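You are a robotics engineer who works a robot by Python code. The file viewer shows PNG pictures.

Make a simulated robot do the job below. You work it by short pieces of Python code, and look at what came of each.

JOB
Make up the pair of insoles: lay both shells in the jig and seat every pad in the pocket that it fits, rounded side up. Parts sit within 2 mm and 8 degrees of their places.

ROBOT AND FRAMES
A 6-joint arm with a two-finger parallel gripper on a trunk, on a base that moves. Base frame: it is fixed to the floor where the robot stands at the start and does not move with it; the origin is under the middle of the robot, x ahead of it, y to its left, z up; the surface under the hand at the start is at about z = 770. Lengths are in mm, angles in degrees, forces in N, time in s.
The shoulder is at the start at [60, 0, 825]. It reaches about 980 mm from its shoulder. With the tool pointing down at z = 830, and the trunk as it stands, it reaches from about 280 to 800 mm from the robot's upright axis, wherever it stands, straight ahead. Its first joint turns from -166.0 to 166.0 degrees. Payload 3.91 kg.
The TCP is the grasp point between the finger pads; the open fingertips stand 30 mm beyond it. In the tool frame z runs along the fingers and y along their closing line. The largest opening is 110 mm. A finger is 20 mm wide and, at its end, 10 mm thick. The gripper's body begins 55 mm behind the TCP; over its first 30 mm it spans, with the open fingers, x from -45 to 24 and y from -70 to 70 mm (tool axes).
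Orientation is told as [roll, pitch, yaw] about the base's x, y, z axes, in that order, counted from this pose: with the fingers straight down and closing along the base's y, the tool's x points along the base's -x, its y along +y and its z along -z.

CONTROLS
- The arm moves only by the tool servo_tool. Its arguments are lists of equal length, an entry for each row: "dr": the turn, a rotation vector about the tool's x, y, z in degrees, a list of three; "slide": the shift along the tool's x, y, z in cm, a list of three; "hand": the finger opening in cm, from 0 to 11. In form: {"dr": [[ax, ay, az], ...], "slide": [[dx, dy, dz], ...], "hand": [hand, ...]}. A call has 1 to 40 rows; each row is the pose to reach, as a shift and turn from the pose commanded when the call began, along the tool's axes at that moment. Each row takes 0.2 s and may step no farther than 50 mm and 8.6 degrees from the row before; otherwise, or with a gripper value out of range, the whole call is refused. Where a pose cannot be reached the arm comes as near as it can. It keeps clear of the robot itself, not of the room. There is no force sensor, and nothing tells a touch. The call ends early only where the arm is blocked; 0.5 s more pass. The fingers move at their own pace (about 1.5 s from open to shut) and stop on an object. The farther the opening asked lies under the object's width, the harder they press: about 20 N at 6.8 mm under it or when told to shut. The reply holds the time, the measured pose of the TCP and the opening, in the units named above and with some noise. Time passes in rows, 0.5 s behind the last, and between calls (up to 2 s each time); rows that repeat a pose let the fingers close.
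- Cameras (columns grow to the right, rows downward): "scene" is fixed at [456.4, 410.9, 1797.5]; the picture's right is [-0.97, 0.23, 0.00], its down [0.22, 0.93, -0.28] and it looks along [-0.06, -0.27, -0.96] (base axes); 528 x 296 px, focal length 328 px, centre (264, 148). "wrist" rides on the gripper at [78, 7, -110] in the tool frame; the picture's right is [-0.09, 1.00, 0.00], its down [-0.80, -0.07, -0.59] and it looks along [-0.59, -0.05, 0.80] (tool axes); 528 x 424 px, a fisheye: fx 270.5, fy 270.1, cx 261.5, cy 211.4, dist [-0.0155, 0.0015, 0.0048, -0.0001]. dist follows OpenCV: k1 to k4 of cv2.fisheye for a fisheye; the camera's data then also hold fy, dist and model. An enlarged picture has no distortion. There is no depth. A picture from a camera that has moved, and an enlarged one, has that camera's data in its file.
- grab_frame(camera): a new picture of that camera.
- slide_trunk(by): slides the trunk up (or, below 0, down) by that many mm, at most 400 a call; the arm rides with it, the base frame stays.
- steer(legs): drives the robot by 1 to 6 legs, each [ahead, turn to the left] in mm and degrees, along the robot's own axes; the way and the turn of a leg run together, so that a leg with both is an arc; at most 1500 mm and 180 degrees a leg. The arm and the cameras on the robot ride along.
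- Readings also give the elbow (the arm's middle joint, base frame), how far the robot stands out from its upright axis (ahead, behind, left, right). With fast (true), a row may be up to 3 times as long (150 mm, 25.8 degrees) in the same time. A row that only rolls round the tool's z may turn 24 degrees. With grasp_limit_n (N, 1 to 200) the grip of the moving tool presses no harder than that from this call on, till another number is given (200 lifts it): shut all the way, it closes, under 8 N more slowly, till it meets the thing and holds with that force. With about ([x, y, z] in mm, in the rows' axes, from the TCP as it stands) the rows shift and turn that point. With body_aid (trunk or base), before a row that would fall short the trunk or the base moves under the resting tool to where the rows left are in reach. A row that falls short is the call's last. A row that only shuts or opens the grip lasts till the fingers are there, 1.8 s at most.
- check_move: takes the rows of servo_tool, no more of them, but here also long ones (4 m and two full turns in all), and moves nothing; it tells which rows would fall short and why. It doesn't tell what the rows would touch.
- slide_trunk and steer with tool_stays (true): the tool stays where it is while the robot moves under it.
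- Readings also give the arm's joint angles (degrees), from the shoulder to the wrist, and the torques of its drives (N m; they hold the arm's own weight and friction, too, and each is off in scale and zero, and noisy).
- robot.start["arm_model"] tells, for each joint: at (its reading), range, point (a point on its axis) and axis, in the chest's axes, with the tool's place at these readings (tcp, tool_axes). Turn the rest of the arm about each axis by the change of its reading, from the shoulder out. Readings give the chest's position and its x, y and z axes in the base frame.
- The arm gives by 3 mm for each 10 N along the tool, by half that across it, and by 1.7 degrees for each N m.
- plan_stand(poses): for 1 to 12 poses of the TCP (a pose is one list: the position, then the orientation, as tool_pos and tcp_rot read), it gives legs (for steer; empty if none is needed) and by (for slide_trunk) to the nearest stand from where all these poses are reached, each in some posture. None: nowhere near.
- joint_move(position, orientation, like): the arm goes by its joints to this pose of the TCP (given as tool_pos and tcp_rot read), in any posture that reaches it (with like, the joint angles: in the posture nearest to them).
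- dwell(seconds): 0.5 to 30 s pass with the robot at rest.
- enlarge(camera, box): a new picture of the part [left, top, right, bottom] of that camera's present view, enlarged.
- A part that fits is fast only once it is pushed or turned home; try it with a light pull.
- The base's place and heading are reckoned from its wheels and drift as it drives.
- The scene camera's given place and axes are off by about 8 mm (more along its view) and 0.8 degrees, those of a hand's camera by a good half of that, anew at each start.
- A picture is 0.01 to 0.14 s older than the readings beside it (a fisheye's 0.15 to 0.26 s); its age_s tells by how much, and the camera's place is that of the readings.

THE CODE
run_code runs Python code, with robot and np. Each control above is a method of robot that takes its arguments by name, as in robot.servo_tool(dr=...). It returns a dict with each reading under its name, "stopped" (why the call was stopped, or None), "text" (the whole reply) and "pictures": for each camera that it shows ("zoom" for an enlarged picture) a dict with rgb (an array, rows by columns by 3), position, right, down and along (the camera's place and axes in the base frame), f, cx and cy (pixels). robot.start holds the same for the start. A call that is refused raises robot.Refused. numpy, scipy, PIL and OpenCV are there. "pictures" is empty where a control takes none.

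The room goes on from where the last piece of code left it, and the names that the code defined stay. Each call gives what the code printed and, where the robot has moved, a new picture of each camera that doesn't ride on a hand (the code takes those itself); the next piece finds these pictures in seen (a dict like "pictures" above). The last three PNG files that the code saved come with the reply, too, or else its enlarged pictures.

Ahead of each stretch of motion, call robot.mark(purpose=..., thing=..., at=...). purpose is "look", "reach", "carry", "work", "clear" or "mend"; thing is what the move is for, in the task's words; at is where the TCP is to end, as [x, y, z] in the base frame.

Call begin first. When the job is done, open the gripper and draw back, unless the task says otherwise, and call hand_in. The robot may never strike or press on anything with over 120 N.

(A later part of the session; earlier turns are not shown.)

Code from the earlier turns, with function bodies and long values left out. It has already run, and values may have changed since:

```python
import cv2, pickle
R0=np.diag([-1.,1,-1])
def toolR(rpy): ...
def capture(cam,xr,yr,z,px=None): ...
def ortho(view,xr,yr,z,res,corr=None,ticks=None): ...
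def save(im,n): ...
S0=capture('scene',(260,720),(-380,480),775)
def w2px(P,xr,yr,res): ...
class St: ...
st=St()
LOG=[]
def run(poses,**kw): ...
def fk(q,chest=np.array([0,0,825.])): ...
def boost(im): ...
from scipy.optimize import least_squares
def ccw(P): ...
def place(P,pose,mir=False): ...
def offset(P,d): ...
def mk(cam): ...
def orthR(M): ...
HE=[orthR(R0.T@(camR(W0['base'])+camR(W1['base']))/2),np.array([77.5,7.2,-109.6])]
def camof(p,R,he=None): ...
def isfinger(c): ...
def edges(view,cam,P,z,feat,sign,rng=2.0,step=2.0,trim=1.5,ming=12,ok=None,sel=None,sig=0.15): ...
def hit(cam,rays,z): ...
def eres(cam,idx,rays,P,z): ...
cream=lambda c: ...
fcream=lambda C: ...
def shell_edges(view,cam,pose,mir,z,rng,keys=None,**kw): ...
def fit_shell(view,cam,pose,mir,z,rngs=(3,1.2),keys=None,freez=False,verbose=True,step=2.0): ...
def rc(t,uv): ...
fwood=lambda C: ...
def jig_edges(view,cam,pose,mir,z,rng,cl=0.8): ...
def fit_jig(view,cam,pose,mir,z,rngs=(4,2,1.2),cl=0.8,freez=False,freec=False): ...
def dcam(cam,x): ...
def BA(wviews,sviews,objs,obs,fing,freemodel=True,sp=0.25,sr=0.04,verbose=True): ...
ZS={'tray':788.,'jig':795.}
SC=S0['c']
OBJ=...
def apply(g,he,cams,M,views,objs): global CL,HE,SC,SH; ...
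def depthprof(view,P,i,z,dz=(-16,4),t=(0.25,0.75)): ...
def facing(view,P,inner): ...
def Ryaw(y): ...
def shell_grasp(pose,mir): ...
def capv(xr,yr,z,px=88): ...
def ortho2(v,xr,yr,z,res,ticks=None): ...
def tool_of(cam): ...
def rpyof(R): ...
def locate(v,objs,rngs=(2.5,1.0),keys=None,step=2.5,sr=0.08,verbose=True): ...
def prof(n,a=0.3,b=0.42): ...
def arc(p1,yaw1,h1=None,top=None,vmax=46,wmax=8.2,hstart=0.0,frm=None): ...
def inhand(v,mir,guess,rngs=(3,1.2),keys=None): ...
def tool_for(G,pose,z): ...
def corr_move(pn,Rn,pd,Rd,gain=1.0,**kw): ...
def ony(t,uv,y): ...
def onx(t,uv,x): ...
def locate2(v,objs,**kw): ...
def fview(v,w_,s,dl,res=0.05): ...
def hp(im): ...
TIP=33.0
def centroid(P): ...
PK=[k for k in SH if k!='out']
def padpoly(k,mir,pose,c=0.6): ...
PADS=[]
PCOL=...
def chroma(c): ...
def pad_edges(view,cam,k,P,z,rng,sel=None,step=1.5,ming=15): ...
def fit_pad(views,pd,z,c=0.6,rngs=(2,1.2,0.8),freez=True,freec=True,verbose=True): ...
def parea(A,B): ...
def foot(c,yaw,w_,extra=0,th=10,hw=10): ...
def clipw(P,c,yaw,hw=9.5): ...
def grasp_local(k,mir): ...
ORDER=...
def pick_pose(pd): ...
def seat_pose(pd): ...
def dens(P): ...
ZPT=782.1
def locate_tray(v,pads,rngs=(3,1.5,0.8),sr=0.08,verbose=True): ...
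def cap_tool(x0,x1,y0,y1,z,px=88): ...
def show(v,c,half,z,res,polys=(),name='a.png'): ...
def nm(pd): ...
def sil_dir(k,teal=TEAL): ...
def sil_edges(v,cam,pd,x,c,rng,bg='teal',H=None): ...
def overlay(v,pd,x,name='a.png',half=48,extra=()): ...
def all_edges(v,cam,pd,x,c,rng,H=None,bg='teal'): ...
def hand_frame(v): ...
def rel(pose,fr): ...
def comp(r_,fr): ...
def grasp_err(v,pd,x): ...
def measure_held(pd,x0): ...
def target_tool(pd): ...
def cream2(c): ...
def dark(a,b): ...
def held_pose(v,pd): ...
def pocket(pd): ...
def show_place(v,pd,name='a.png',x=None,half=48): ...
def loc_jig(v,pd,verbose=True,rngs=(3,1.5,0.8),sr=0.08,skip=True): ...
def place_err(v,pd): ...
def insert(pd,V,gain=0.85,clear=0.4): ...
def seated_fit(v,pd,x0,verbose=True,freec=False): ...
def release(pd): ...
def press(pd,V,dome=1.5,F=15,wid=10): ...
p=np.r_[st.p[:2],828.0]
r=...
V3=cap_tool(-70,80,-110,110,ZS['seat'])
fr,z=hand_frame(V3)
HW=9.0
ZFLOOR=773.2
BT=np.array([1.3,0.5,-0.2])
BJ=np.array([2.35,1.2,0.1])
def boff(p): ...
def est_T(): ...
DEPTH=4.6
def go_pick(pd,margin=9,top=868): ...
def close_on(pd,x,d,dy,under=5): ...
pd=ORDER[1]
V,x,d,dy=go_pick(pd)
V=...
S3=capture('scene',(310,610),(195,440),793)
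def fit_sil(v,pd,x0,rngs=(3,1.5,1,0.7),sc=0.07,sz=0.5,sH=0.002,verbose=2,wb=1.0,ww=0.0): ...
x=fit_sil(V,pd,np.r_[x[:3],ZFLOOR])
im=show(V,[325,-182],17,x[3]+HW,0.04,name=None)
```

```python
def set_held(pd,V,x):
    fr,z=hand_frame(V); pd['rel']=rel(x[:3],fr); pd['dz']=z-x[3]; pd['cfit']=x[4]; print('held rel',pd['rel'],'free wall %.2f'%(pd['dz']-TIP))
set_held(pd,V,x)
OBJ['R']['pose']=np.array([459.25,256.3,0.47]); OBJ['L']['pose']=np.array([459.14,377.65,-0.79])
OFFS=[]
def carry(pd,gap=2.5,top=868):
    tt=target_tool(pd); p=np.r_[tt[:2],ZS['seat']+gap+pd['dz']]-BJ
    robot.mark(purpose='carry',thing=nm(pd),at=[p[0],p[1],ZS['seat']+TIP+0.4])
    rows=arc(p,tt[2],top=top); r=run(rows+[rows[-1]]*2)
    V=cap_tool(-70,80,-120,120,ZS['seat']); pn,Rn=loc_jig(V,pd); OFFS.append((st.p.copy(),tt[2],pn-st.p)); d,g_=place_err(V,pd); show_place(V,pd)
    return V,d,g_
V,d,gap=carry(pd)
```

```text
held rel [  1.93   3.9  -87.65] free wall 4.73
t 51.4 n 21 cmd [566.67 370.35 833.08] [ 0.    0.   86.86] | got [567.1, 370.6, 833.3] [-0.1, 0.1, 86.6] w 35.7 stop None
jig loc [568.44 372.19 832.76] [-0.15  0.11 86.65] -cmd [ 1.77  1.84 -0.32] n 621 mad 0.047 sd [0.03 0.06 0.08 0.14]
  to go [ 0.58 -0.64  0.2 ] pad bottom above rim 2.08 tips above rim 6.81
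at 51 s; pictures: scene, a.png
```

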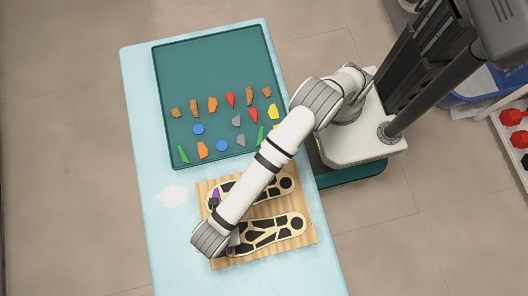

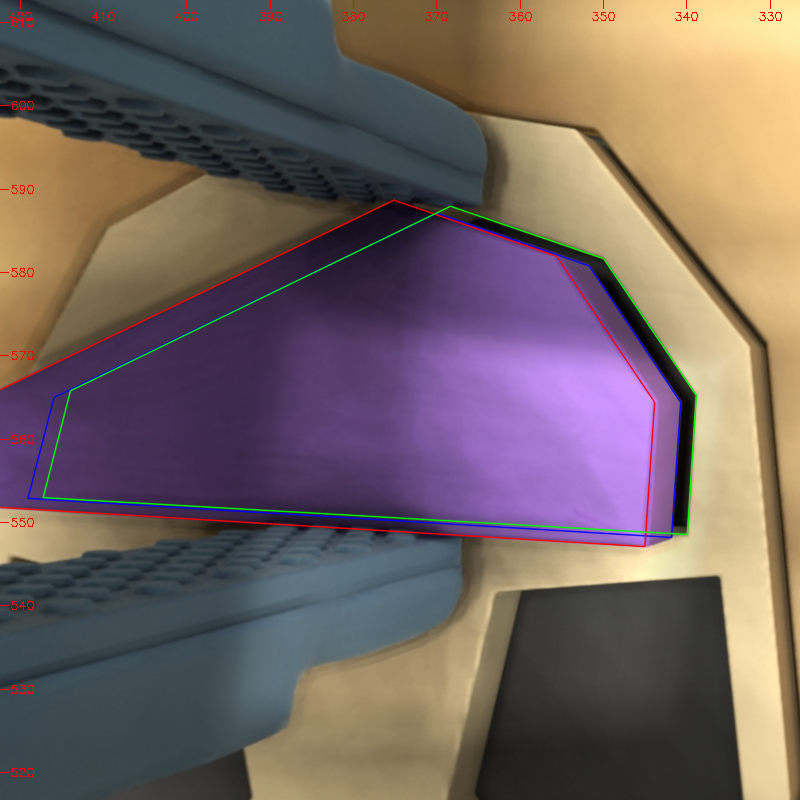

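```python
def insert(pd,V,gain=0.85,clear=0.5):
    d,gap=place_err(V,pd); fr,z=hand_frame(V); dz=ZS['seat']+TIP+clear-z; R1=Ryaw(rpyof(st.R)[2]+d[2]*0.7); p=st.p+[d[0]*gain,d[1]*gain,0]
    t0=np.array(st.last['joint torques']); a=-max(0,gap-1.3)
    r=run([(p+[0,0,a],R1,st.hand),(p+[0,0,a+(dz-a)*0.3],R1,st.hand),(p+[0,0,a+(dz-a)*0.75],R1,st.hand),(p+[0,0,dz],R1,st.hand),(p+[0,0,dz],R1,st.hand)]); print('dtau',np.array(r['joint torques'])-t0)
    V=cap_tool(-70,80,-110,110,ZS['seat']); loc_jig(V,pd); d,gap=place_err(V,pd); show_place(V,pd); return V,d,gap
V,d,gap=insert(pd,V)
```

```text
to go [ 0.58 -0.64  0.2 ] pad bottom above rim 2.08 tips above rim 6.81
t 52.5 n 5 cmd [567.16 369.81 826.77] [ 0.  0. 87.] | got [567.0, 370.2, 826.1] [-0.1, 0.1, 87.1] w 35.7 stop None
dtau [-0.06 -0.29  0.04 -0.12 -0.09  0.13  0.02]
jig loc [568.92 371.64 826.9 ] [-0.16  0.08 87.21] -cmd [1.75 1.83 0.13] n 597 mad 0.054 sd [0.03 0.06 0.08 0.15]
  to go [ 0.1  -0.09 -0.36] pad bottom above rim -3.78 tips above rim 0.95
at 53 s; pictures: scene, a.png
```

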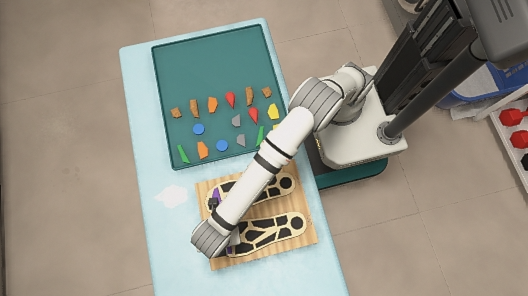

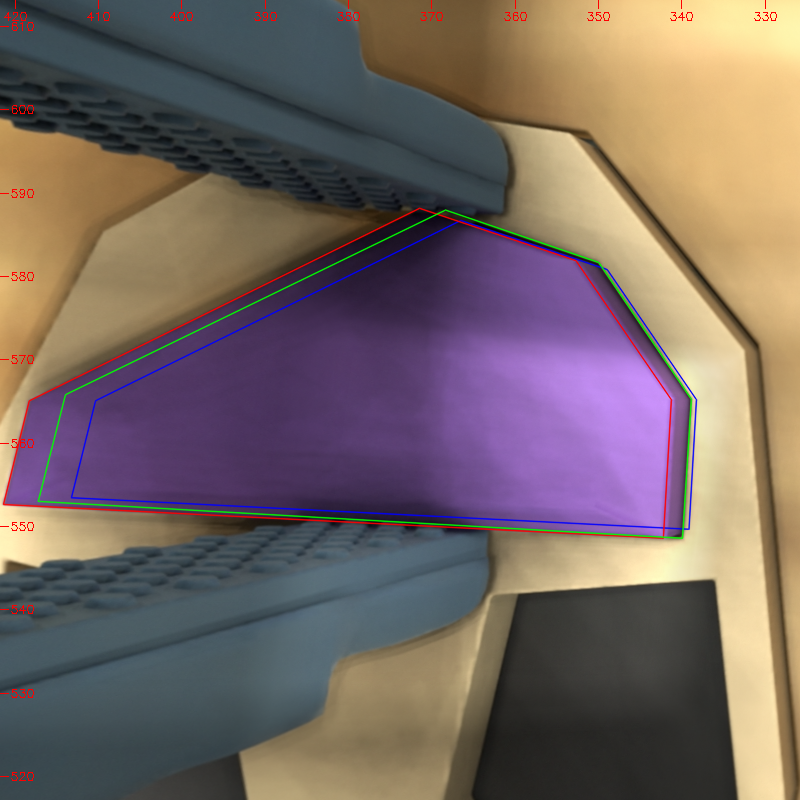

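```python
def release(pd,name='c.png'):
    w_=grasp_local(pd['k'],pd['mir'])[2]
    robot.mark(purpose='clear',thing=nm(pd),at=list(st.p))
    r=run([(st.p,st.R,w_+5)]*2)
    V=cap_tool(-70,80,-110,110,ZS['seat']); loc_jig(V,pd)
    x=seated_fit(V,pd,np.r_[seat_pose(pd),ZS['seat']-7.0]); show_place(V,pd,name,x=x); pd['in']='shell'; pd['Vs']=V
    h=x[3]-(ZS['seat']-7.5); return -1<h<1.6 and np.linalg.norm(x[:2]-seat_pose(pd)[:2])<1.2
def fetch(pd,**kw):
    V,x,d,dy=go_pick(pd,**kw); overlay(V,pd,x,'a.png')
    if np.linalg.norm(d)<3.5 and abs(dy)<3:
        V,x=close_on(pd,x,d,dy); overlay(V,pd,x,'a.png'); return True
    return False
BJ=np.array([2.0,1.4,0.0])
if release(pd):
    pd=ORDER[2]; fetch(pd,margin=8)
```

```text
t 53.3 n 2 cmd [567.16 369.81 826.77] [ 0.  0. 87.] | got [567.1, 370.4, 826.1] [-0.1, 0.1, 87.1] w 41.6 stop None
jig loc [569.74 372.05 825.74] [-0.14  0.1  87.16] -cmd [ 2.57  2.24 -1.03] n 588 mad 0.060 sd [0.03 0.06 0.08 0.15]
seated left toe pad off [ 0.13 -0.9  -0.04] bottom above pocket floor 1.65 c 0.77 n 174 mad 0.043
at 53 s; pictures: scene, c.png
```

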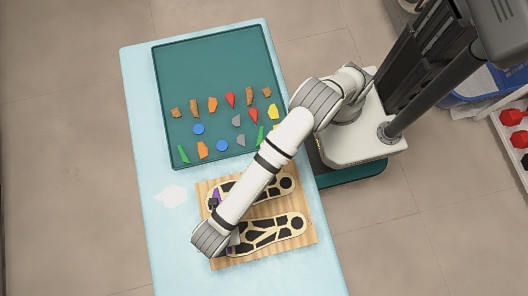

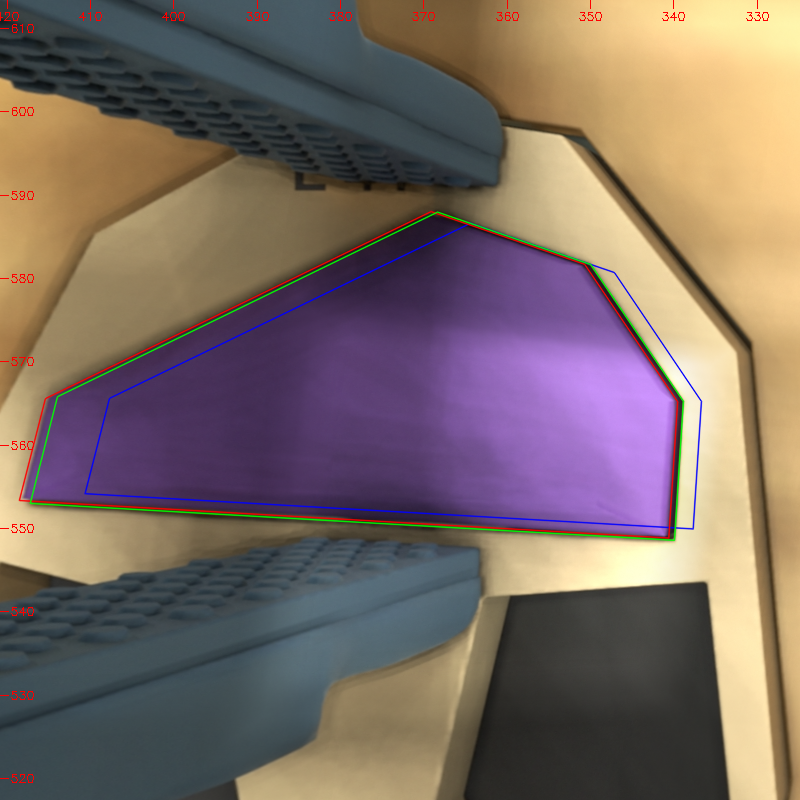

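```python
def seated_fit(v,pd,x0,verbose=True):
    k=pd['k']; cam=v['c']; x=np.array(x0[:4]); pc=chroma(PCOL[k]); c0=0.55; sp=seat_pose(pd)
    for rng in(2.5,1.2,0.6):
        P=padpoly(k,pd['mir'],x[:3],c0); s,L=facing(v,P,False); lim={'red':-0.5,'lcork':-0.45}.get(k,-1.05)
        def feat(C): cin=C[:,:8].mean(1,keepdims=True); return -np.linalg.norm(C-cin,axis=-1)/1.3
        ok=lambda a,b:(np.linalg.norm(chroma(a)-pc,axis=-1)<0.2)&~(isfinger(b)&(k not in('blue','purple')))&~(isfinger(a)&(k not in('blue','purple')))
        E=edges(v,cam,P,x[3]+HW,feat,1,rng,ok=ok,sel=list(np.where(s>lim)[0]),step=1.0,ming=12)
        def f(q):
            rr=eres(cam,E[0],E[1],padpoly(k,pd['mir'],q[:3],c0),q[3]+HW); cnt=np.bincount(E[0])[E[0]]
            return np.r_[np.sign(rr)*.2*np.sqrt(np.log1p((rr/.2)**2))/0.15/np.sqrt(np.maximum(cnt,8)),(q[:2]-sp[:2])/0.4,(q[2]-sp[2])/2,(q[3]-x0[3])/10]
        s_=least_squares(f,x); x=s_.x
    rr=eres(cam,E[0],E[1],padpoly(k,pd['mir'],x[:3],c0),x[3]+HW)
    if verbose: print('seated',nm(pd),'off',x[:3]-sp,'wall top above rim %.2f'%(x[3]+HW-ZS['seat']),'n',len(rr),'mad %.3f'%np.median(abs(rr)))
    return x
def release(pd,name='c.png'):
    w_=grasp_local(pd['k'],pd['mir'])[2]
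    robot.mark(purpose='clear',thing=nm(pd),at=list(st.p))
    r=run([(st.p,st.R,w_+5)]*2)
    V=cap_tool(-70,80,-110,110,ZS['seat']); loc_jig(V,pd)
    x=seated_fit(V,pd,np.r_[seat_pose(pd),ZS['seat']-7.0]); show_place(V,pd,name,x=x); pd['in']='shell'; pd['Vs']=V
    h=x[3]+HW-ZS['seat']; return 0.5<h<2.9 and np.linalg.norm(x[:2]-seat_pose(pd)[:2])<1.0
for q in ORDER[:2]: x=seated_fit(q['Vs'],q,np.r_[seat_pose(q),ZS['seat']-7.0])
if x[3]+HW-ZS['seat']<2.9:
    pd=ORDER[2]; fetch(pd,margin=8)
```

```text
seated right toe pad off [-0.04 -0.27  0.29] wall top above rim 1.93 n 170 mad 0.051
seated left toe pad off [ 0.12 -0.27 -0.22] wall top above rim 2.06 n 176 mad 0.094
t 61.0 n 38 cmd [390.61 100.74 810.8 ] [   0.      0.   -115.42] | got [389.8, 100.9, 810.3] [-0.1, 0.2, -115.4] w 25.6 stop None
green False [386.82  85.49 -99.75 772.6    0.54   9.  ] sd [0.12 0.23 0.12 0.31 0.04] b1:18:-0.01 t0:68:0.00 t2:45:0.03 t3:10:-0.02 w1:23:0.28
   pad - expected [ 0.1  -0.87 -0.28 -0.6 ]
grasp err [ 0.64 -1.08 -0.32] -0.3
t 62.1 n 3 cmd [391.25  99.66 810.8 ] [   0.      0.   -115.42] | got [390.1, 99.4, 810.9] [-0.1, 0.2, -115.4] w 17.0 stop None
green False [386.46  85.05 -99.94 773.17   0.5    9.  ] sd [0.13 0.23 0.12 0.31 0.04] b1:17:-0.00 t0:69:0.00 t2:46:0.01 t3:10:-0.00 w1:22:0.20
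held rel [16.01  1.37 15.46] free wall 4.43 w 17.0 model w 17.9
at 62 s; pictures: scene, a.png
```

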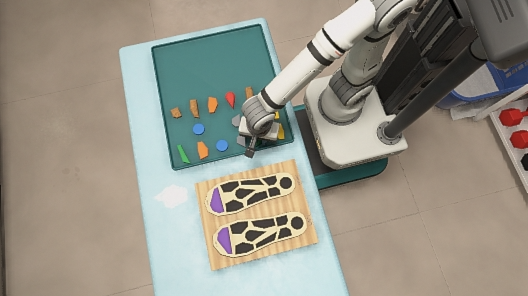

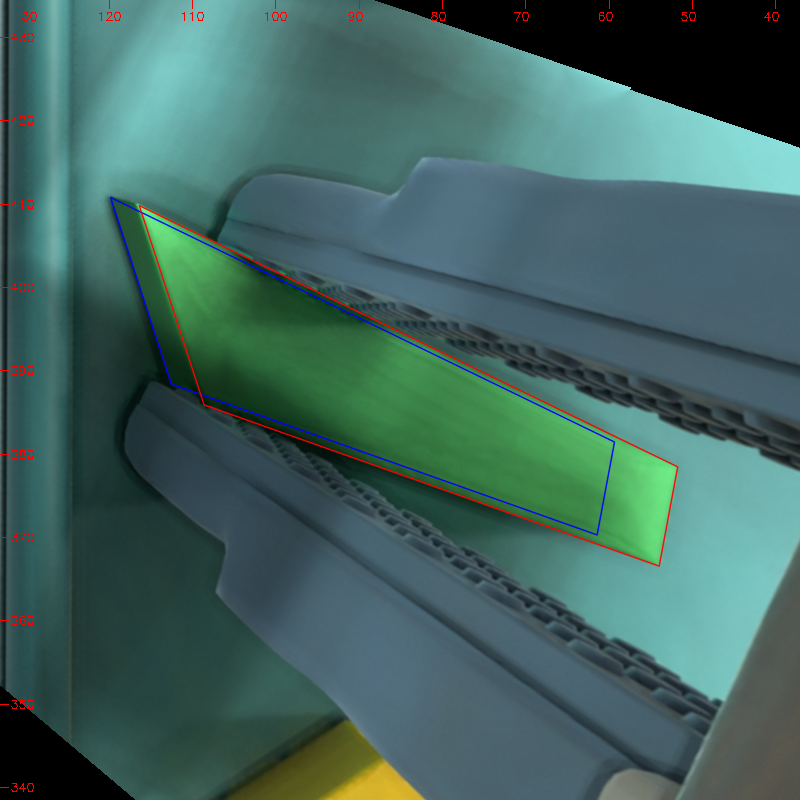

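```python
WMAX=[13.0]
def fly(p,yaw,h=None,top=868,hstart=0.0,rep=1):
    rows=arc(p,yaw,h,top=top,hstart=hstart,wmax=WMAX[0])
    try: return run(rows+[rows[-1]]*rep)
    except robot.Refused as e:
        print('refused',e); WMAX[0]=8.2; rows=arc(p,yaw,h,top=top,hstart=hstart,wmax=8.2); return run(rows+[rows[-1]]*rep)
def go_pick(pd,margin=9,top=862):
    c,yaw,w_=pick_pose(pd); zg=ZFLOOR+HW+TIP-DEPTH; p=np.r_[c,zg]-BT
    robot.mark(purpose='reach',thing=nm(pd),at=list(p))
    r=fly(p,yaw,w_+margin,top,0.05)
    V=cap_tool(-52,58,-30,30,ZPT); x=fit_sil(V,pd,np.r_[pd['pose'],ZFLOOR])
    print('   pad - expected',x[:4]-np.r_[pd['pose'],ZFLOOR]); d,dy=grasp_err(V,pd,x); pd['Vp']=V; pd['xp']=x
    return V,x,d,dy
def close_on(pd,x,d,dy,under=5):
    w_=grasp_local(pd['k'],pd['mir'])[2]; d=np.array(d); d[:2]*=(np.linalg.norm(d[:2])>1.8); d[2]*=abs(d[2])>0.8; dy=dy if abs(dy)>1.5 else 0
    p=st.p+d; R1=Ryaw(rpyof(st.R)[2]+dy); rows=[(p,R1,st.hand)] if (d.any() or dy) else []
    r=run(rows+[(p,R1,w_-under)]*2)
    V=cap_tool(-52,58,-26,26,ZPT); x=fit_sil(V,pd,np.r_[x[:3],ZFLOOR]); pd['Vh']=V; pd['in']='hand'; set_held(pd,V,x); print('model w %.1f'%w_); return V,x
def carry(pd,gap=2.5,top=862):
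    tt=target_tool(pd); p=np.r_[tt[:2],ZS['seat']+gap+pd['dz']]-BJ
    robot.mark(purpose='carry',thing=nm(pd),at=[p[0],p[1],ZS['seat']+TIP+0.4])
    r=fly(p,tt[2],top=top,rep=2)
    V=cap_tool(-70,80,-135,135,ZS['seat']); pn,Rn=loc_jig(V,pd); OFFS.append((st.p.copy(),tt[2],pn-st.p)); d,g_=place_err(V,pd); show_place(V,pd)
    return V,d,g_
V,d,gap=carry(pd)
```

```text
refused row 3 steps farther than a row can; nothing moved
t 66.4 n 21 cmd [430.23 230.27 832.88] [  0.     0.   -14.99] | got [430.8, 232.5, 832.3] [0.1, 0.0, -15.1] w 17.0 stop None
jig loc [432.27 232.49 831.82] [  0.19   0.05 -15.1 ] -cmd [ 2.04  2.22 -1.06] n 808 mad 0.080 sd [0.02 0.06 0.04 0.11]
  to go [-0.04 -0.82  0.1 ] pad bottom above rim 1.44 tips above rim 5.87
at 66 s; pictures: scene, a.png
```

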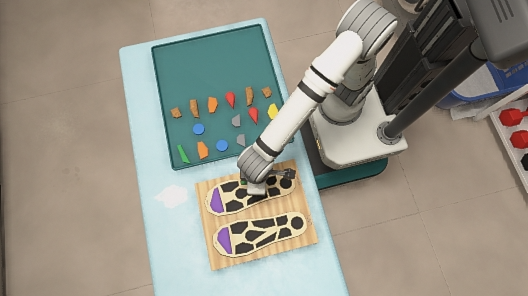

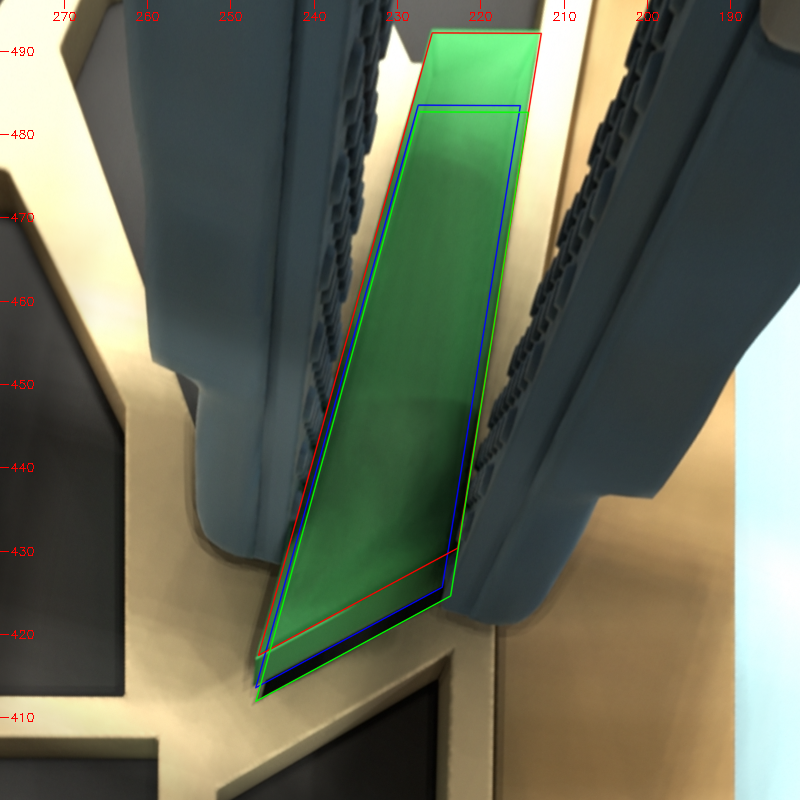

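```python
WOTHER=0.02; loc_jig(V,pd,2)
fit_shell(V,V['c'],OBJ['L']['pose'],True,ZS['seat'],(1.5,1),keys=['blue','scork','grey','lcork','green','red'],freez=True); fit_shell(V,V['c'],OBJ['L']['pose'],True,ZS['seat'],(1.5,1),keys=['blue','scork','grey','lcork','green','red']); print(OBJ['L']['pose'])
V,d,gap=insert(pd,V)
```

```text
jig loc [432.28 232.57 831.8 ] [  0.09  -0.01 -15.09] -cmd [ 2.05  2.3  -1.08] n {'Rblue': (19, 0.02), 'Rscork': (55, 0.01), 'Rgrey': (53, -0.01), 'Rlcork': (83, 0.04), 'Rred': (24, -0.01), 'Ryellow': (41, -0.01), 'Rorange': (9, -0.02), 'Lout': (63, 0.46), 'Lblue': (4, -0.27), 'Lscork': (55, 0.04), 'Lgrey': (36, -0.22), 'Llcork': (83, 0.5), 'Lgreen': (75, 0.23), 'Lred': (74, -0.24), 'Lyellow': (68, -0.08), 'Lorange': (57, 0.24)} mad 0.268 sd [0.03 0.06 0.06 0.12]
shell [458.65 377.27  -0.74 792.88] n 325 mad 0.050
shell [458.62 377.21  -0.74 792.95] n 325 mad 0.050
[459.14 377.65  -0.79]
  to go [-0.05 -0.9   0.1 ] pad bottom above rim 1.42 tips above rim 5.85
t 67.5 n 5 cmd [430.19 229.51 827.53] [  0.     0.   -14.93] | got [429.8, 230.2, 827.9] [0.1, 0.0, -15.1] w 17.0 stop None
dtau [-0.32  1.68  0.14  0.81 -0.02  0.2   0.04]
jig loc [432.1  231.02 828.54] [  0.09  -0.01 -15.18] -cmd [1.91 1.51 1.  ] n 780 mad 0.090 sd [0.03 0.06 0.05 0.12]
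  to go [0.13 0.65 0.18] pad bottom above rim -1.84 tips above rim 2.59
at 68 s; pictures: scene, a.png
```

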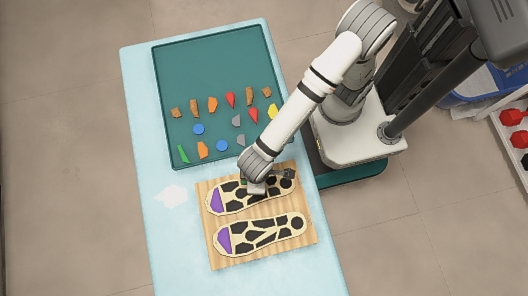

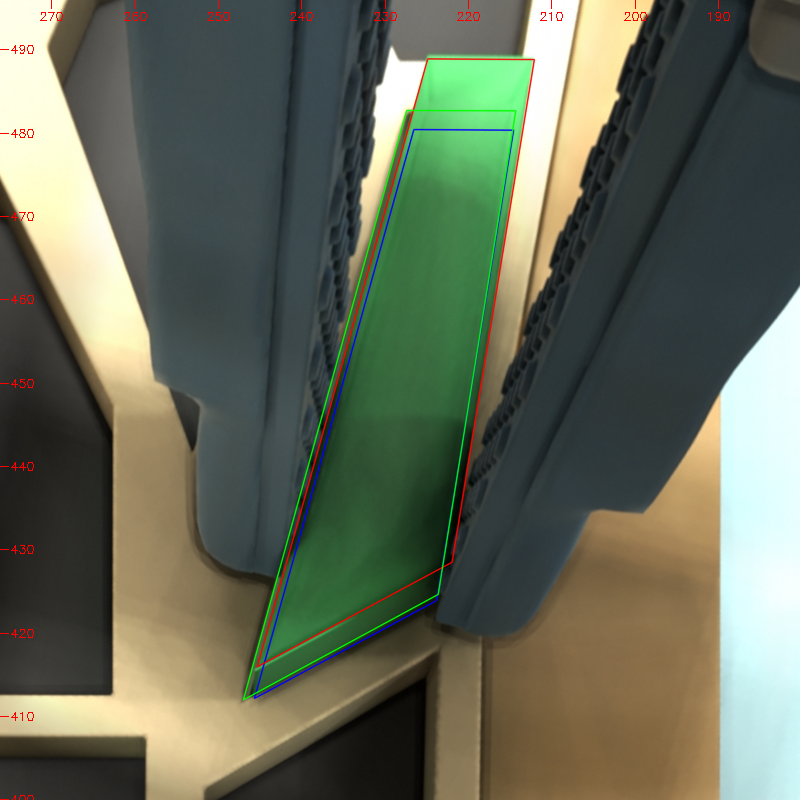

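```python
OBJ['R']['pose']=OBJ['R']['pose']+[0.5,0.42,-0.03]; WOTHER=0.1
t0=np.array(LOG[-2][5])
r=run([(st.p+[0.1,0.6,0],st.R,st.hand)]*2); print(np.array(r['joint torques'])-t0)
V=cap_tool(-70,80,-110,110,ZS['seat']); loc_jig(V,pd); d,gap=place_err(V,pd); show_place(V,pd);
```

```text
t 68.0 n 2 cmd [430.29 230.11 827.53] [  0.     0.   -14.93] | got [429.9, 230.3, 827.8] [0.1, 0.0, -15.1] w 17.0 stop None
[ 0.19  2.32 -0.04  1.02  0.09  0.16 -0.06]
jig loc [432.96 231.83 828.11] [  0.07  -0.02 -15.2 ] -cmd [2.67 1.72 0.57] n 779 mad 0.177 sd [0.03 0.06 0.05 0.12]
  to go [-0.24  0.28  0.18] pad bottom above rim -2.27 tips above rim 2.16
at 68 s; pictures: scene, a.png
```

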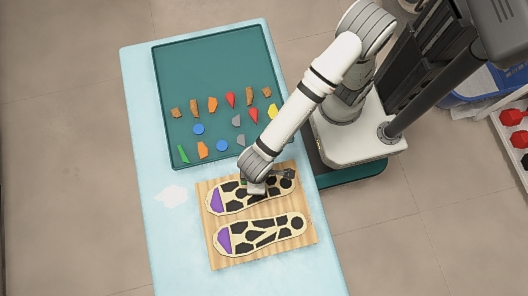

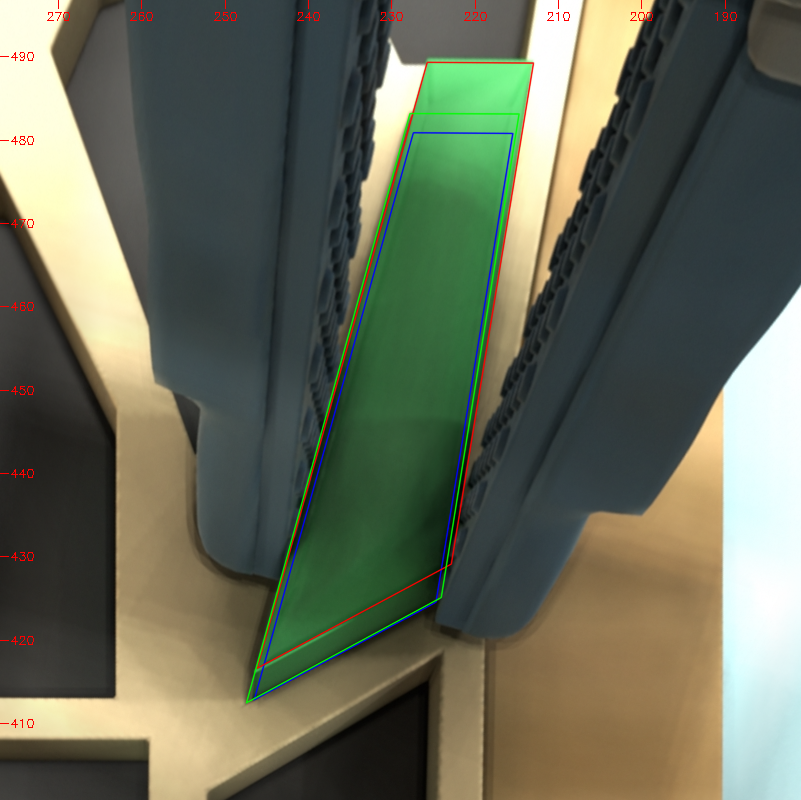

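```python
def toolview(v,pd,res=0.1,xr=(-45,58),yr=(-22,22),dz=HW):
    cam=camof(np.zeros(3),R0); return ortho(v,xr,yr,-pd['dz']+dz,res,mk(cam))
ims=[toolview(q,pd) for q in (pd['Vh'],V)]
P=padpoly(pd['k'],pd['mir'],pd['rel'],pd['cfit'])
for im in ims: cv2.polylines(im,[np.round(w2px(P,(-45,58),(-22,22),0.1)*16).astype(np.int32)],True,(255,0,0),1,cv2.LINE_AA,4)
save(np.hstack([boost(i//2+i//4) for i in ims]),'a.png')
WOTHER=0.02; loc_jig(V,pd,2); place_err(V,pd)
fit_shell(V,V['c'],OBJ['L']['pose'],True,ZS['seat'],(1.5,1),keys=['blue','scork','grey','lcork','green','red'],freez=True); print(OBJ['L']['pose'])
for l in LOG[-4:]: print(l[0],l[2],l[5])
im=show(V,[422,236],16,ZS['seat'],0.04,[(pocket(pd),(0,255,0))][:0],None); save(boost(im),'b.png')
```

```text
jig loc [432.96 231.82 828.1 ] [  0.09  -0.01 -15.2 ] -cmd [2.67 1.71 0.57] n {'Rblue': (18, 0.02), 'Rscork': (55, 0.01), 'Rgrey': (54, -0.02), 'Rlcork': (83, 0.04), 'Rred': (28, 0.01), 'Ryellow': (39, 0.0), 'Rorange': (8, -0.03), 'Lout': (70, -0.4), 'Lscork': (55, -0.1), 'Lgrey': (29, 0.16), 'Llcork': (83, -0.3), 'Lgreen': (73, -0.2), 'Lred': (72, 0.09), 'Lyellow': (62, -0.06), 'Lorange': (49, -0.19)} mad 0.191 sd [0.03 0.06 0.05 0.12]
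  to go [-0.24  0.29  0.18] pad bottom above rim -2.28 tips above rim 2.15
shell [459.63 378.07  -0.89 792.84] n 315 mad 0.064
[459.14 377.65  -0.79]
[391.25  99.66 810.8 ] [390.1, 99.4, 810.9] [-0.71, -8.72, 0.25, -7.27, -0.07, 0.15, 0.08]
[430.23 230.27 832.88] [430.8, 232.5, 832.3] [-0.64, -12.99, 0.31, -7.35, 0.02, 0.06, 0.11]
[430.19 229.51 827.53] [429.8, 230.2, 827.9] [-0.96, -11.31, 0.45, -6.54, 0.0, 0.26, 0.15]
[430.29 230.11 827.53] [429.9, 230.3, 827.8] [-0.45, -10.67, 0.27, -6.33, 0.11, 0.22, 0.05]
at 68 s; pictures: a.png, b.png
```

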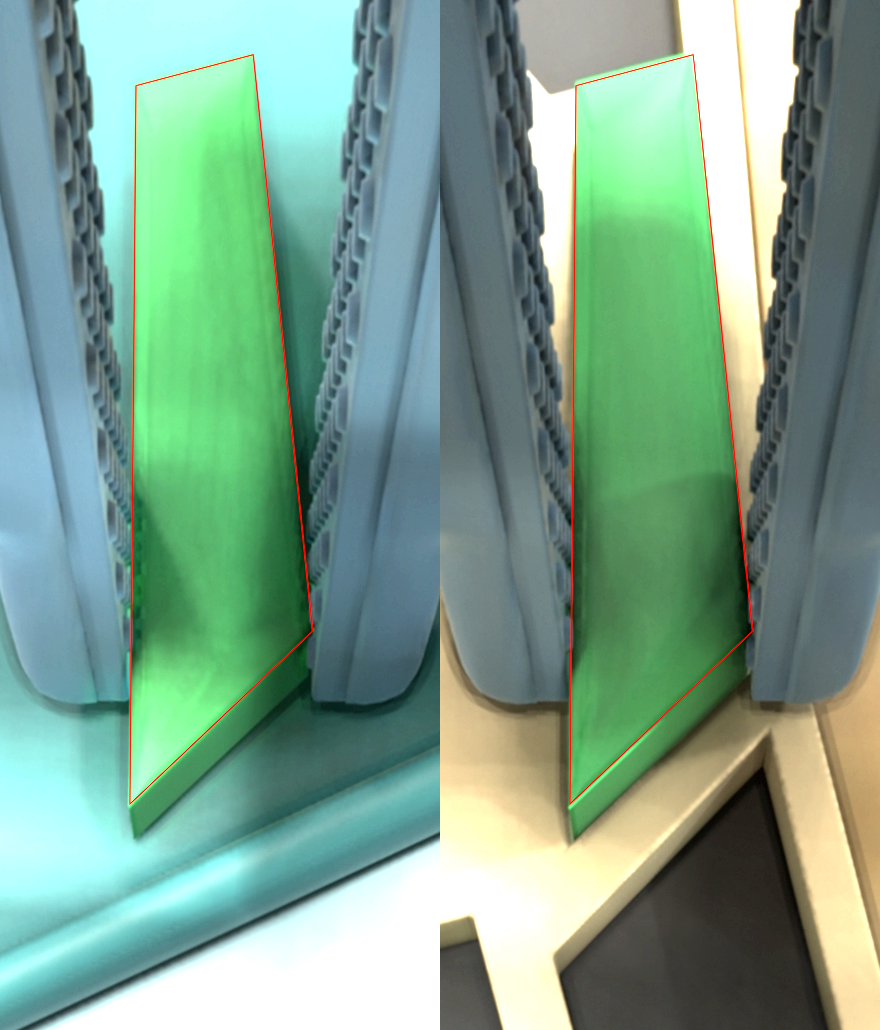

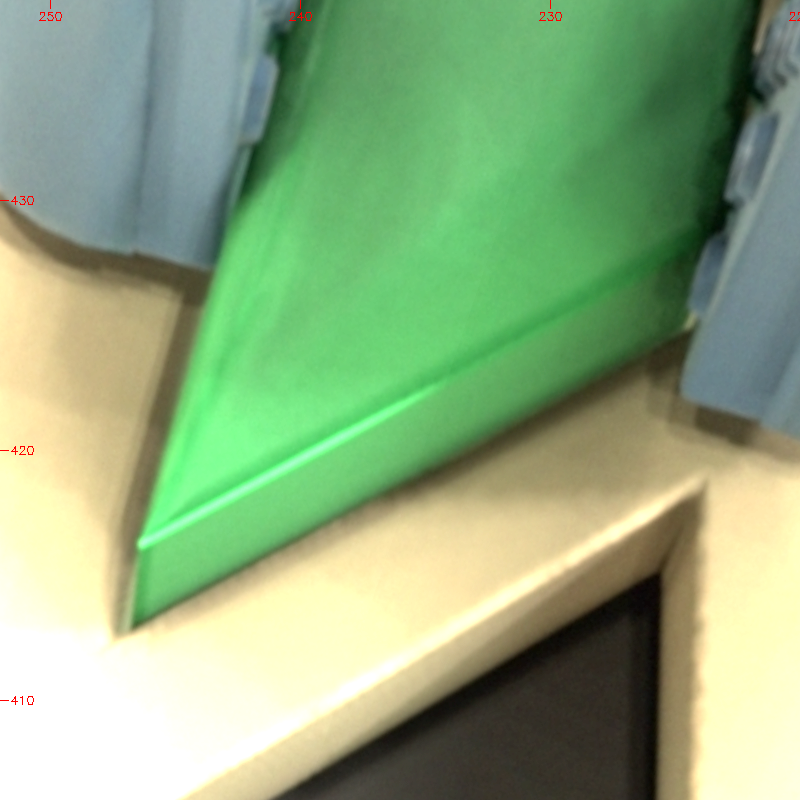

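```python
OBJ['R']['pose']=np.array([459.26,256.3,0.52])
t0=np.array(LOG[-3][5]); b=st.p+[-0.25,0.4,0]; R1=Ryaw(rpyof(st.R)[2]+0.3)
r=run([(b+[0,0,2.0],R1,st.hand),(b+[0,0,1.2],R1,st.hand),(b+[0,0,-0.3],R1,st.hand),(b+[0,0,-0.5],R1,st.hand),(b+[0,0,-0.5],R1,st.hand)]); print(np.array(r['joint torques'])-t0)
V=cap_tool(-70,80,-110,135,ZS['seat']); loc_jig(V,pd); d,gap=place_err(V,pd); show_place(V,pd)
fit_shell(V,V['c'],OBJ['L']['pose'],True,ZS['seat'],(1.5,1),keys=['blue','scork','grey','lcork','green','red'],freez=True);
```

```text
t 69.1 n 5 cmd [430.04 230.51 827.03] [  0.     0.   -14.63] | got [430.4, 231.0, 826.6] [0.0, 0.0, -14.8] w 17.0 stop None
[-0.48  0.09  0.    0.59 -0.04  0.02 -0.06]
jig loc [432.79 231.76 826.79] [ -0.02  -0.02 -14.7 ] -cmd [ 2.76  1.25 -0.24] n 602 mad 0.096 sd [0.03 0.06 0.05 0.12]
  to go [-0.53 -0.11 -0.24] pad bottom above rim -3.59 tips above rim 0.84
shell [459.26 377.05  -0.85 792.67] n 401 mad 0.072
at 69 s; pictures: scene, a.png
```

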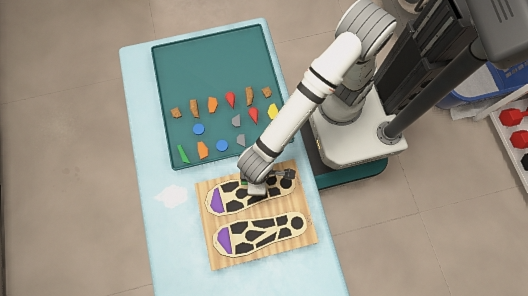

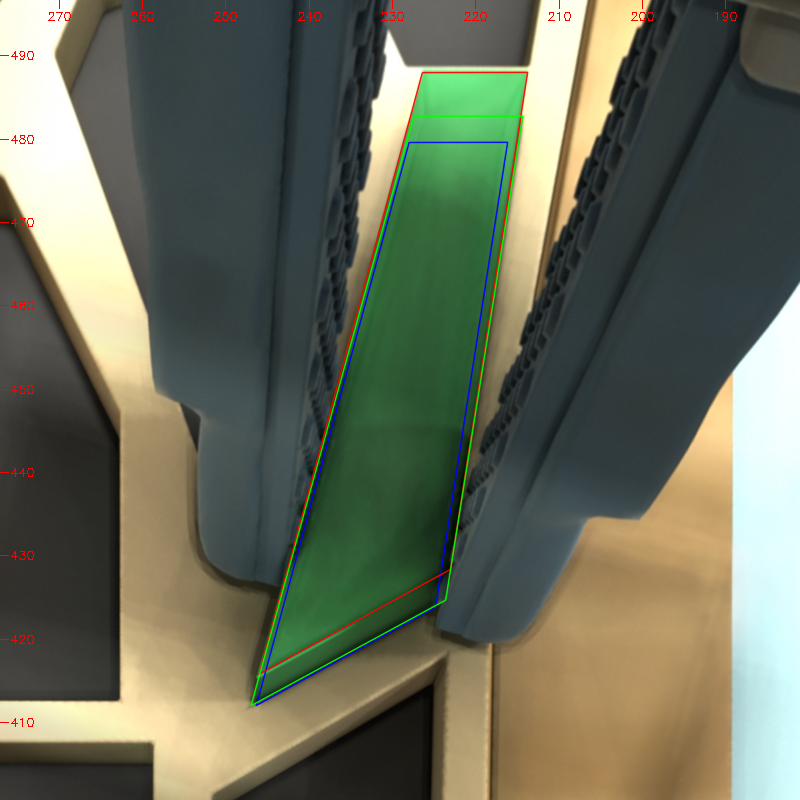

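```python
def update_shells():
    S=capture('scene',(315,605),(200,435),793); S['c']=SC
    for n,j in(('R','JR'),('L','JL')):
        x,E=fit_shell(S,SC,OBJ[n]['pose'],OBJ[n]['mir'],ZS['seat'],(1.5,0.8),keys=PK,verbose=False); OBJ[n]['pose']=x[:3]; print('shell',n,'vs bed',x[:3]-OBJ[j]['pose'],sum(len(e[0]) for e in E.values()))
    return S
if release(pd):
    pd=ORDER[3]; fetch(pd,margin=8); S=update_shells()
```

```text
t 69.9 n 2 cmd [430.04 230.51 827.03] [  0.     0.   -14.63] | got [430.5, 231.1, 826.4] [0.0, 0.0, -14.8] w 23.0 stop None
jig loc [432.52 232.05 826.24] [ -0.03  -0.02 -14.81] -cmd [ 2.48  1.54 -0.79] n 518 mad 0.066 sd [0.03 0.06 0.05 0.1 ]
seated right green side pad off [-0.07  0.36  0.61] wall top above rim 1.10 n 147 mad 0.174
t 72.7 n 13 cmd [635.   100.11 810.8 ] [  0.     0.   -74.86] | got [635.0, 101.5, 810.1] [0.0, 0.2, -74.8] w 25.9 stop None
green True [638.26  84.73 -90.59 772.16   0.59   9.  ] sd [0.09 0.25 0.12 0.32 0.04] b1:22:-0.03 t0:32:0.02 t2:66:-0.00 t3:9:-0.03 w1:22:0.20
   pad - expected [-0.49 -0.32  0.21 -1.04]
grasp err [-0.37 -0.72 -0.82] 0.16
t 73.7 n 3 cmd [635.   100.11 809.98] [  0.     0.   -74.86] | got [635.2, 101.6, 809.9] [0.0, 0.2, -74.8] w 16.8 stop None
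green True [639.5   84.63 -89.82 772.88   0.53   9.  ] sd [0.09 0.24 0.13 0.31 0.04] b1:20:-0.01 t0:53:0.01 t2:67:-0.00 t3:10:-0.01 w1:23:-0.03
held rel [ 16.98  -1.28 -15.02] free wall 4.23
model w 17.9
shell R vs bed [-0.79  0.72  0.1 ] 605
shell L vs bed [-0.85 -0.67 -0.15] 603
at 74 s; pictures: scene, c.png, a.png
```

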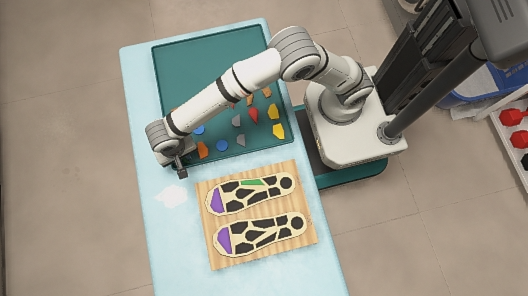

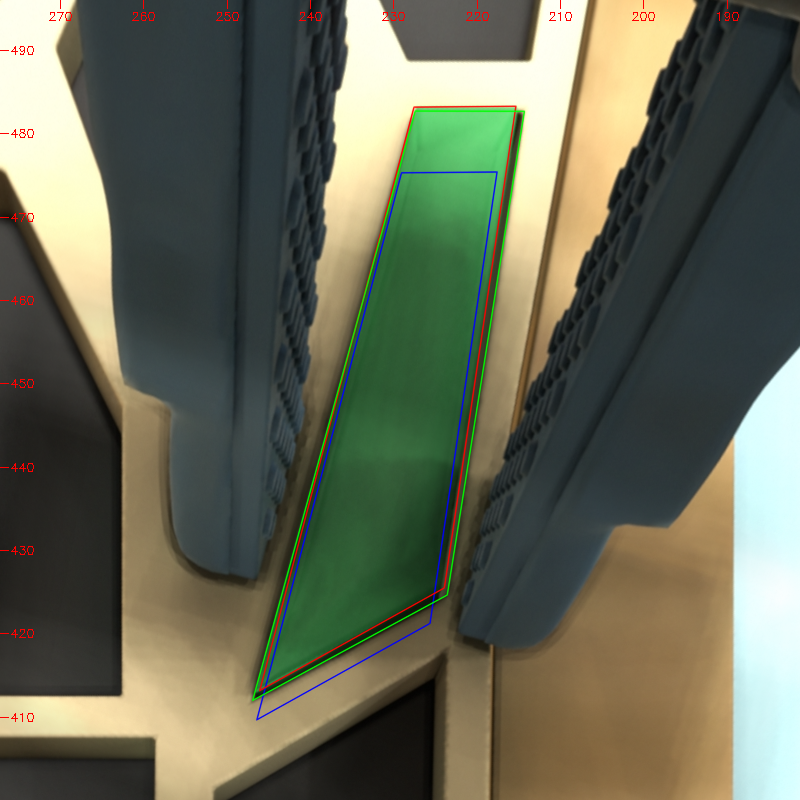

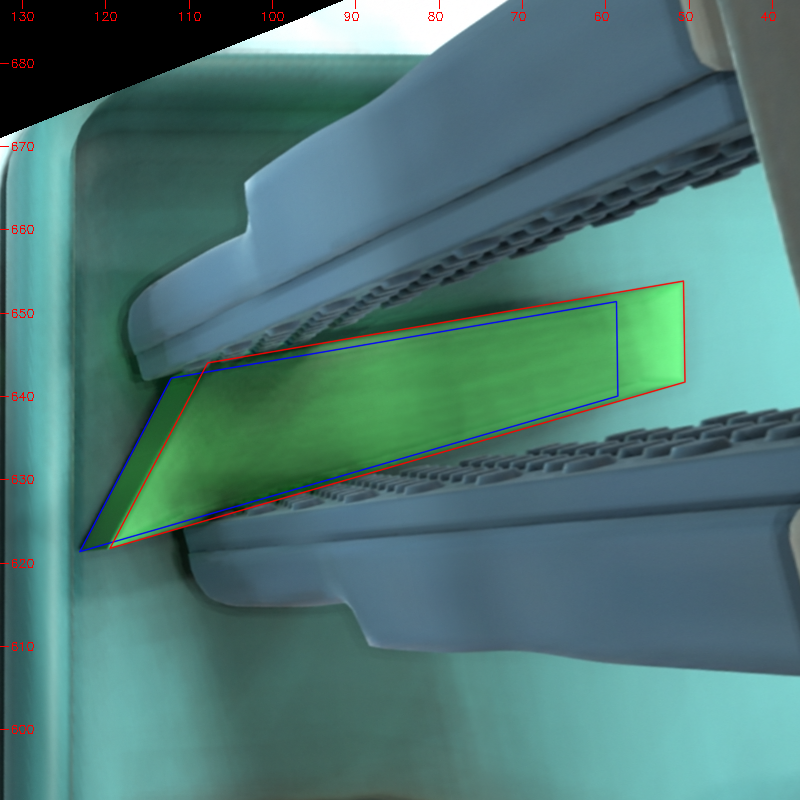

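```python
S=capture('scene',(290,635),(175,460),787); S['c']=SC
def shift(a,b,xr,yr,z=786.8):
    A=ortho2(a,xr,yr,z,0.2).astype(np.float32).mean(-1); B=ortho2(b,xr,yr,z,0.2).astype(np.float32).mean(-1)
    M=np.eye(2,3,dtype=np.float32); cc,M=cv2.findTransformECC(A,B,M,cv2.MOTION_TRANSLATION); return np.array([-M[1,2]*.2,-M[0,2]*.2]),round(cc,3)
for xr,yr in(((295,318),(180,280)),((295,318),(360,455)),((600,630),(180,215)),((600,630),(420,455))): print(shift(S0,S,xr,yr))
save(ortho2(S,(290,635),(175,460),793,0.35,ticks=20),'a.png')
```

```text
(array([0.01, 0.01], dtype=float32), 0.967)
(array([0., 0.], dtype=float32), 0.973)
(array([ 2.25, -3.11], dtype=float32), 0.3)
(array([0.01, 0.01], dtype=float32), 0.99)
at 74 s; pictures: a.png
```

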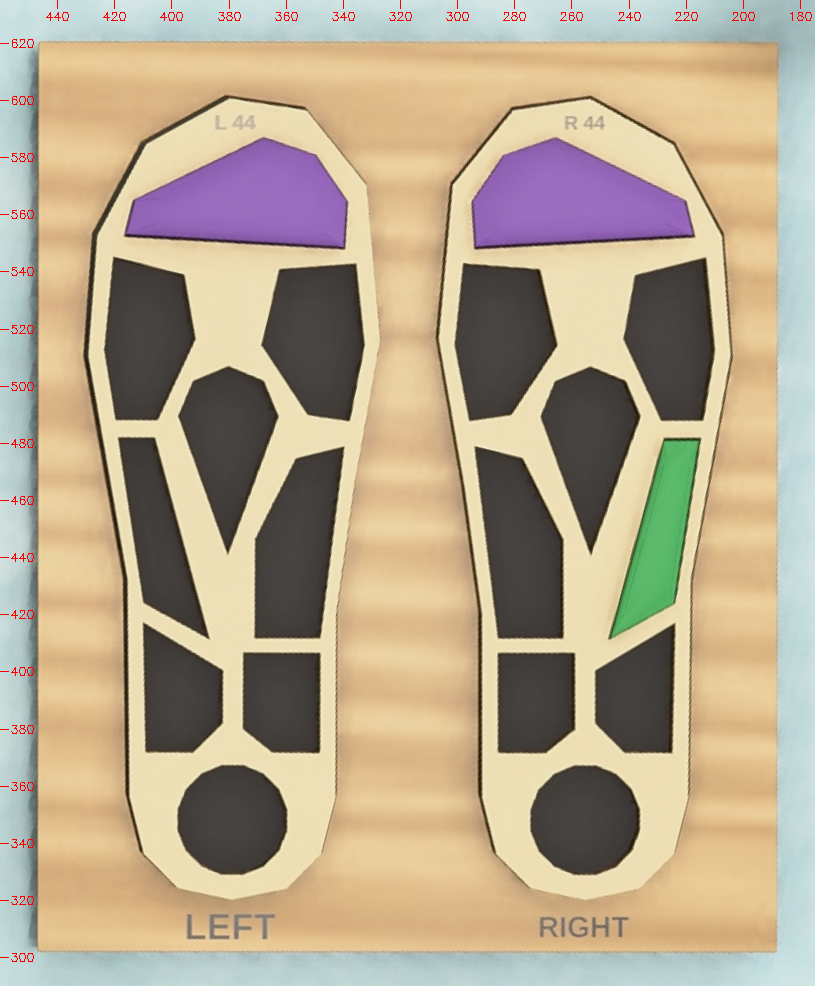

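```python
def insert(pd,V,gain=0.7,clear=1.2):
    d,gap=place_err(V,pd); fr,z=hand_frame(V); dz=ZS['seat']+TIP+clear-z; R1=Ryaw(rpyof(st.R)[2]+d[2]*0.5); p=st.p+[d[0]*gain,d[1]*gain,0]
    t0=np.array(st.last['joint torques']); a=-max(0,gap-1.3); st.t0=t0
    r=run([(p+[0,0,a],R1,st.hand),(p+[0,0,a+(dz-a)*0.3],R1,st.hand),(p+[0,0,a+(dz-a)*0.75],R1,st.hand),(p+[0,0,dz],R1,st.hand),(p+[0,0,dz],R1,st.hand)]); st.dt=np.array(r['joint torques'])-t0; print('dtau',st.dt)
    V=cap_tool(-70,80,-110,110,ZS['seat']); loc_jig(V,pd); d,gap=place_err(V,pd); show_place(V,pd,'b.png'); return V,d,gap
def deliver(pd):
    V,d,gap=carry(pd)
    if np.linalg.norm(d[:2])<1.6 and abs(d[2])<1 and gap>0.5: V,d,gap=insert(pd,V)
    return V,d,gap
V,d,gap=deliver(pd)
```

```text
t 77.6 n 19 cmd [428.66 400.34 832.68] [ 0.    0.   14.21] | got [428.7, 401.1, 833.0] [0.1, -0.1, 14.2] w 16.8 stop None
jig loc [430.96 402.54 832.42] [ 0.09 -0.15 14.16] -cmd [ 2.3   2.2  -0.26] n 791 mad 0.051 sd [0.03 0.06 0.06 0.12]
  to go [-0.3  -0.8   0.06] pad bottom above rim 2.24 tips above rim 6.47
  to go [-0.3  -0.8   0.06] pad bottom above rim 2.24 tips above rim 6.47
t 78.7 n 5 cmd [428.45 399.79 827.41] [ 0.    0.   14.24] | got [429.1, 400.0, 828.3] [0.1, -0.1, 14.2] w 16.8 stop None
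dtau [ 0.05 -0.03  0.05  0.45  0.08 -0.07 -0.07]
jig loc [431.07 401.9  827.96] [ 0.1  -0.13 14.11] -cmd [2.62 2.12 0.55] n 763 mad 0.051 sd [0.03 0.06 0.05 0.11]
  to go [-0.41 -0.16  0.11] pad bottom above rim -2.22 tips above rim 2.01
at 79 s; pictures: scene, a.png, b.png
```

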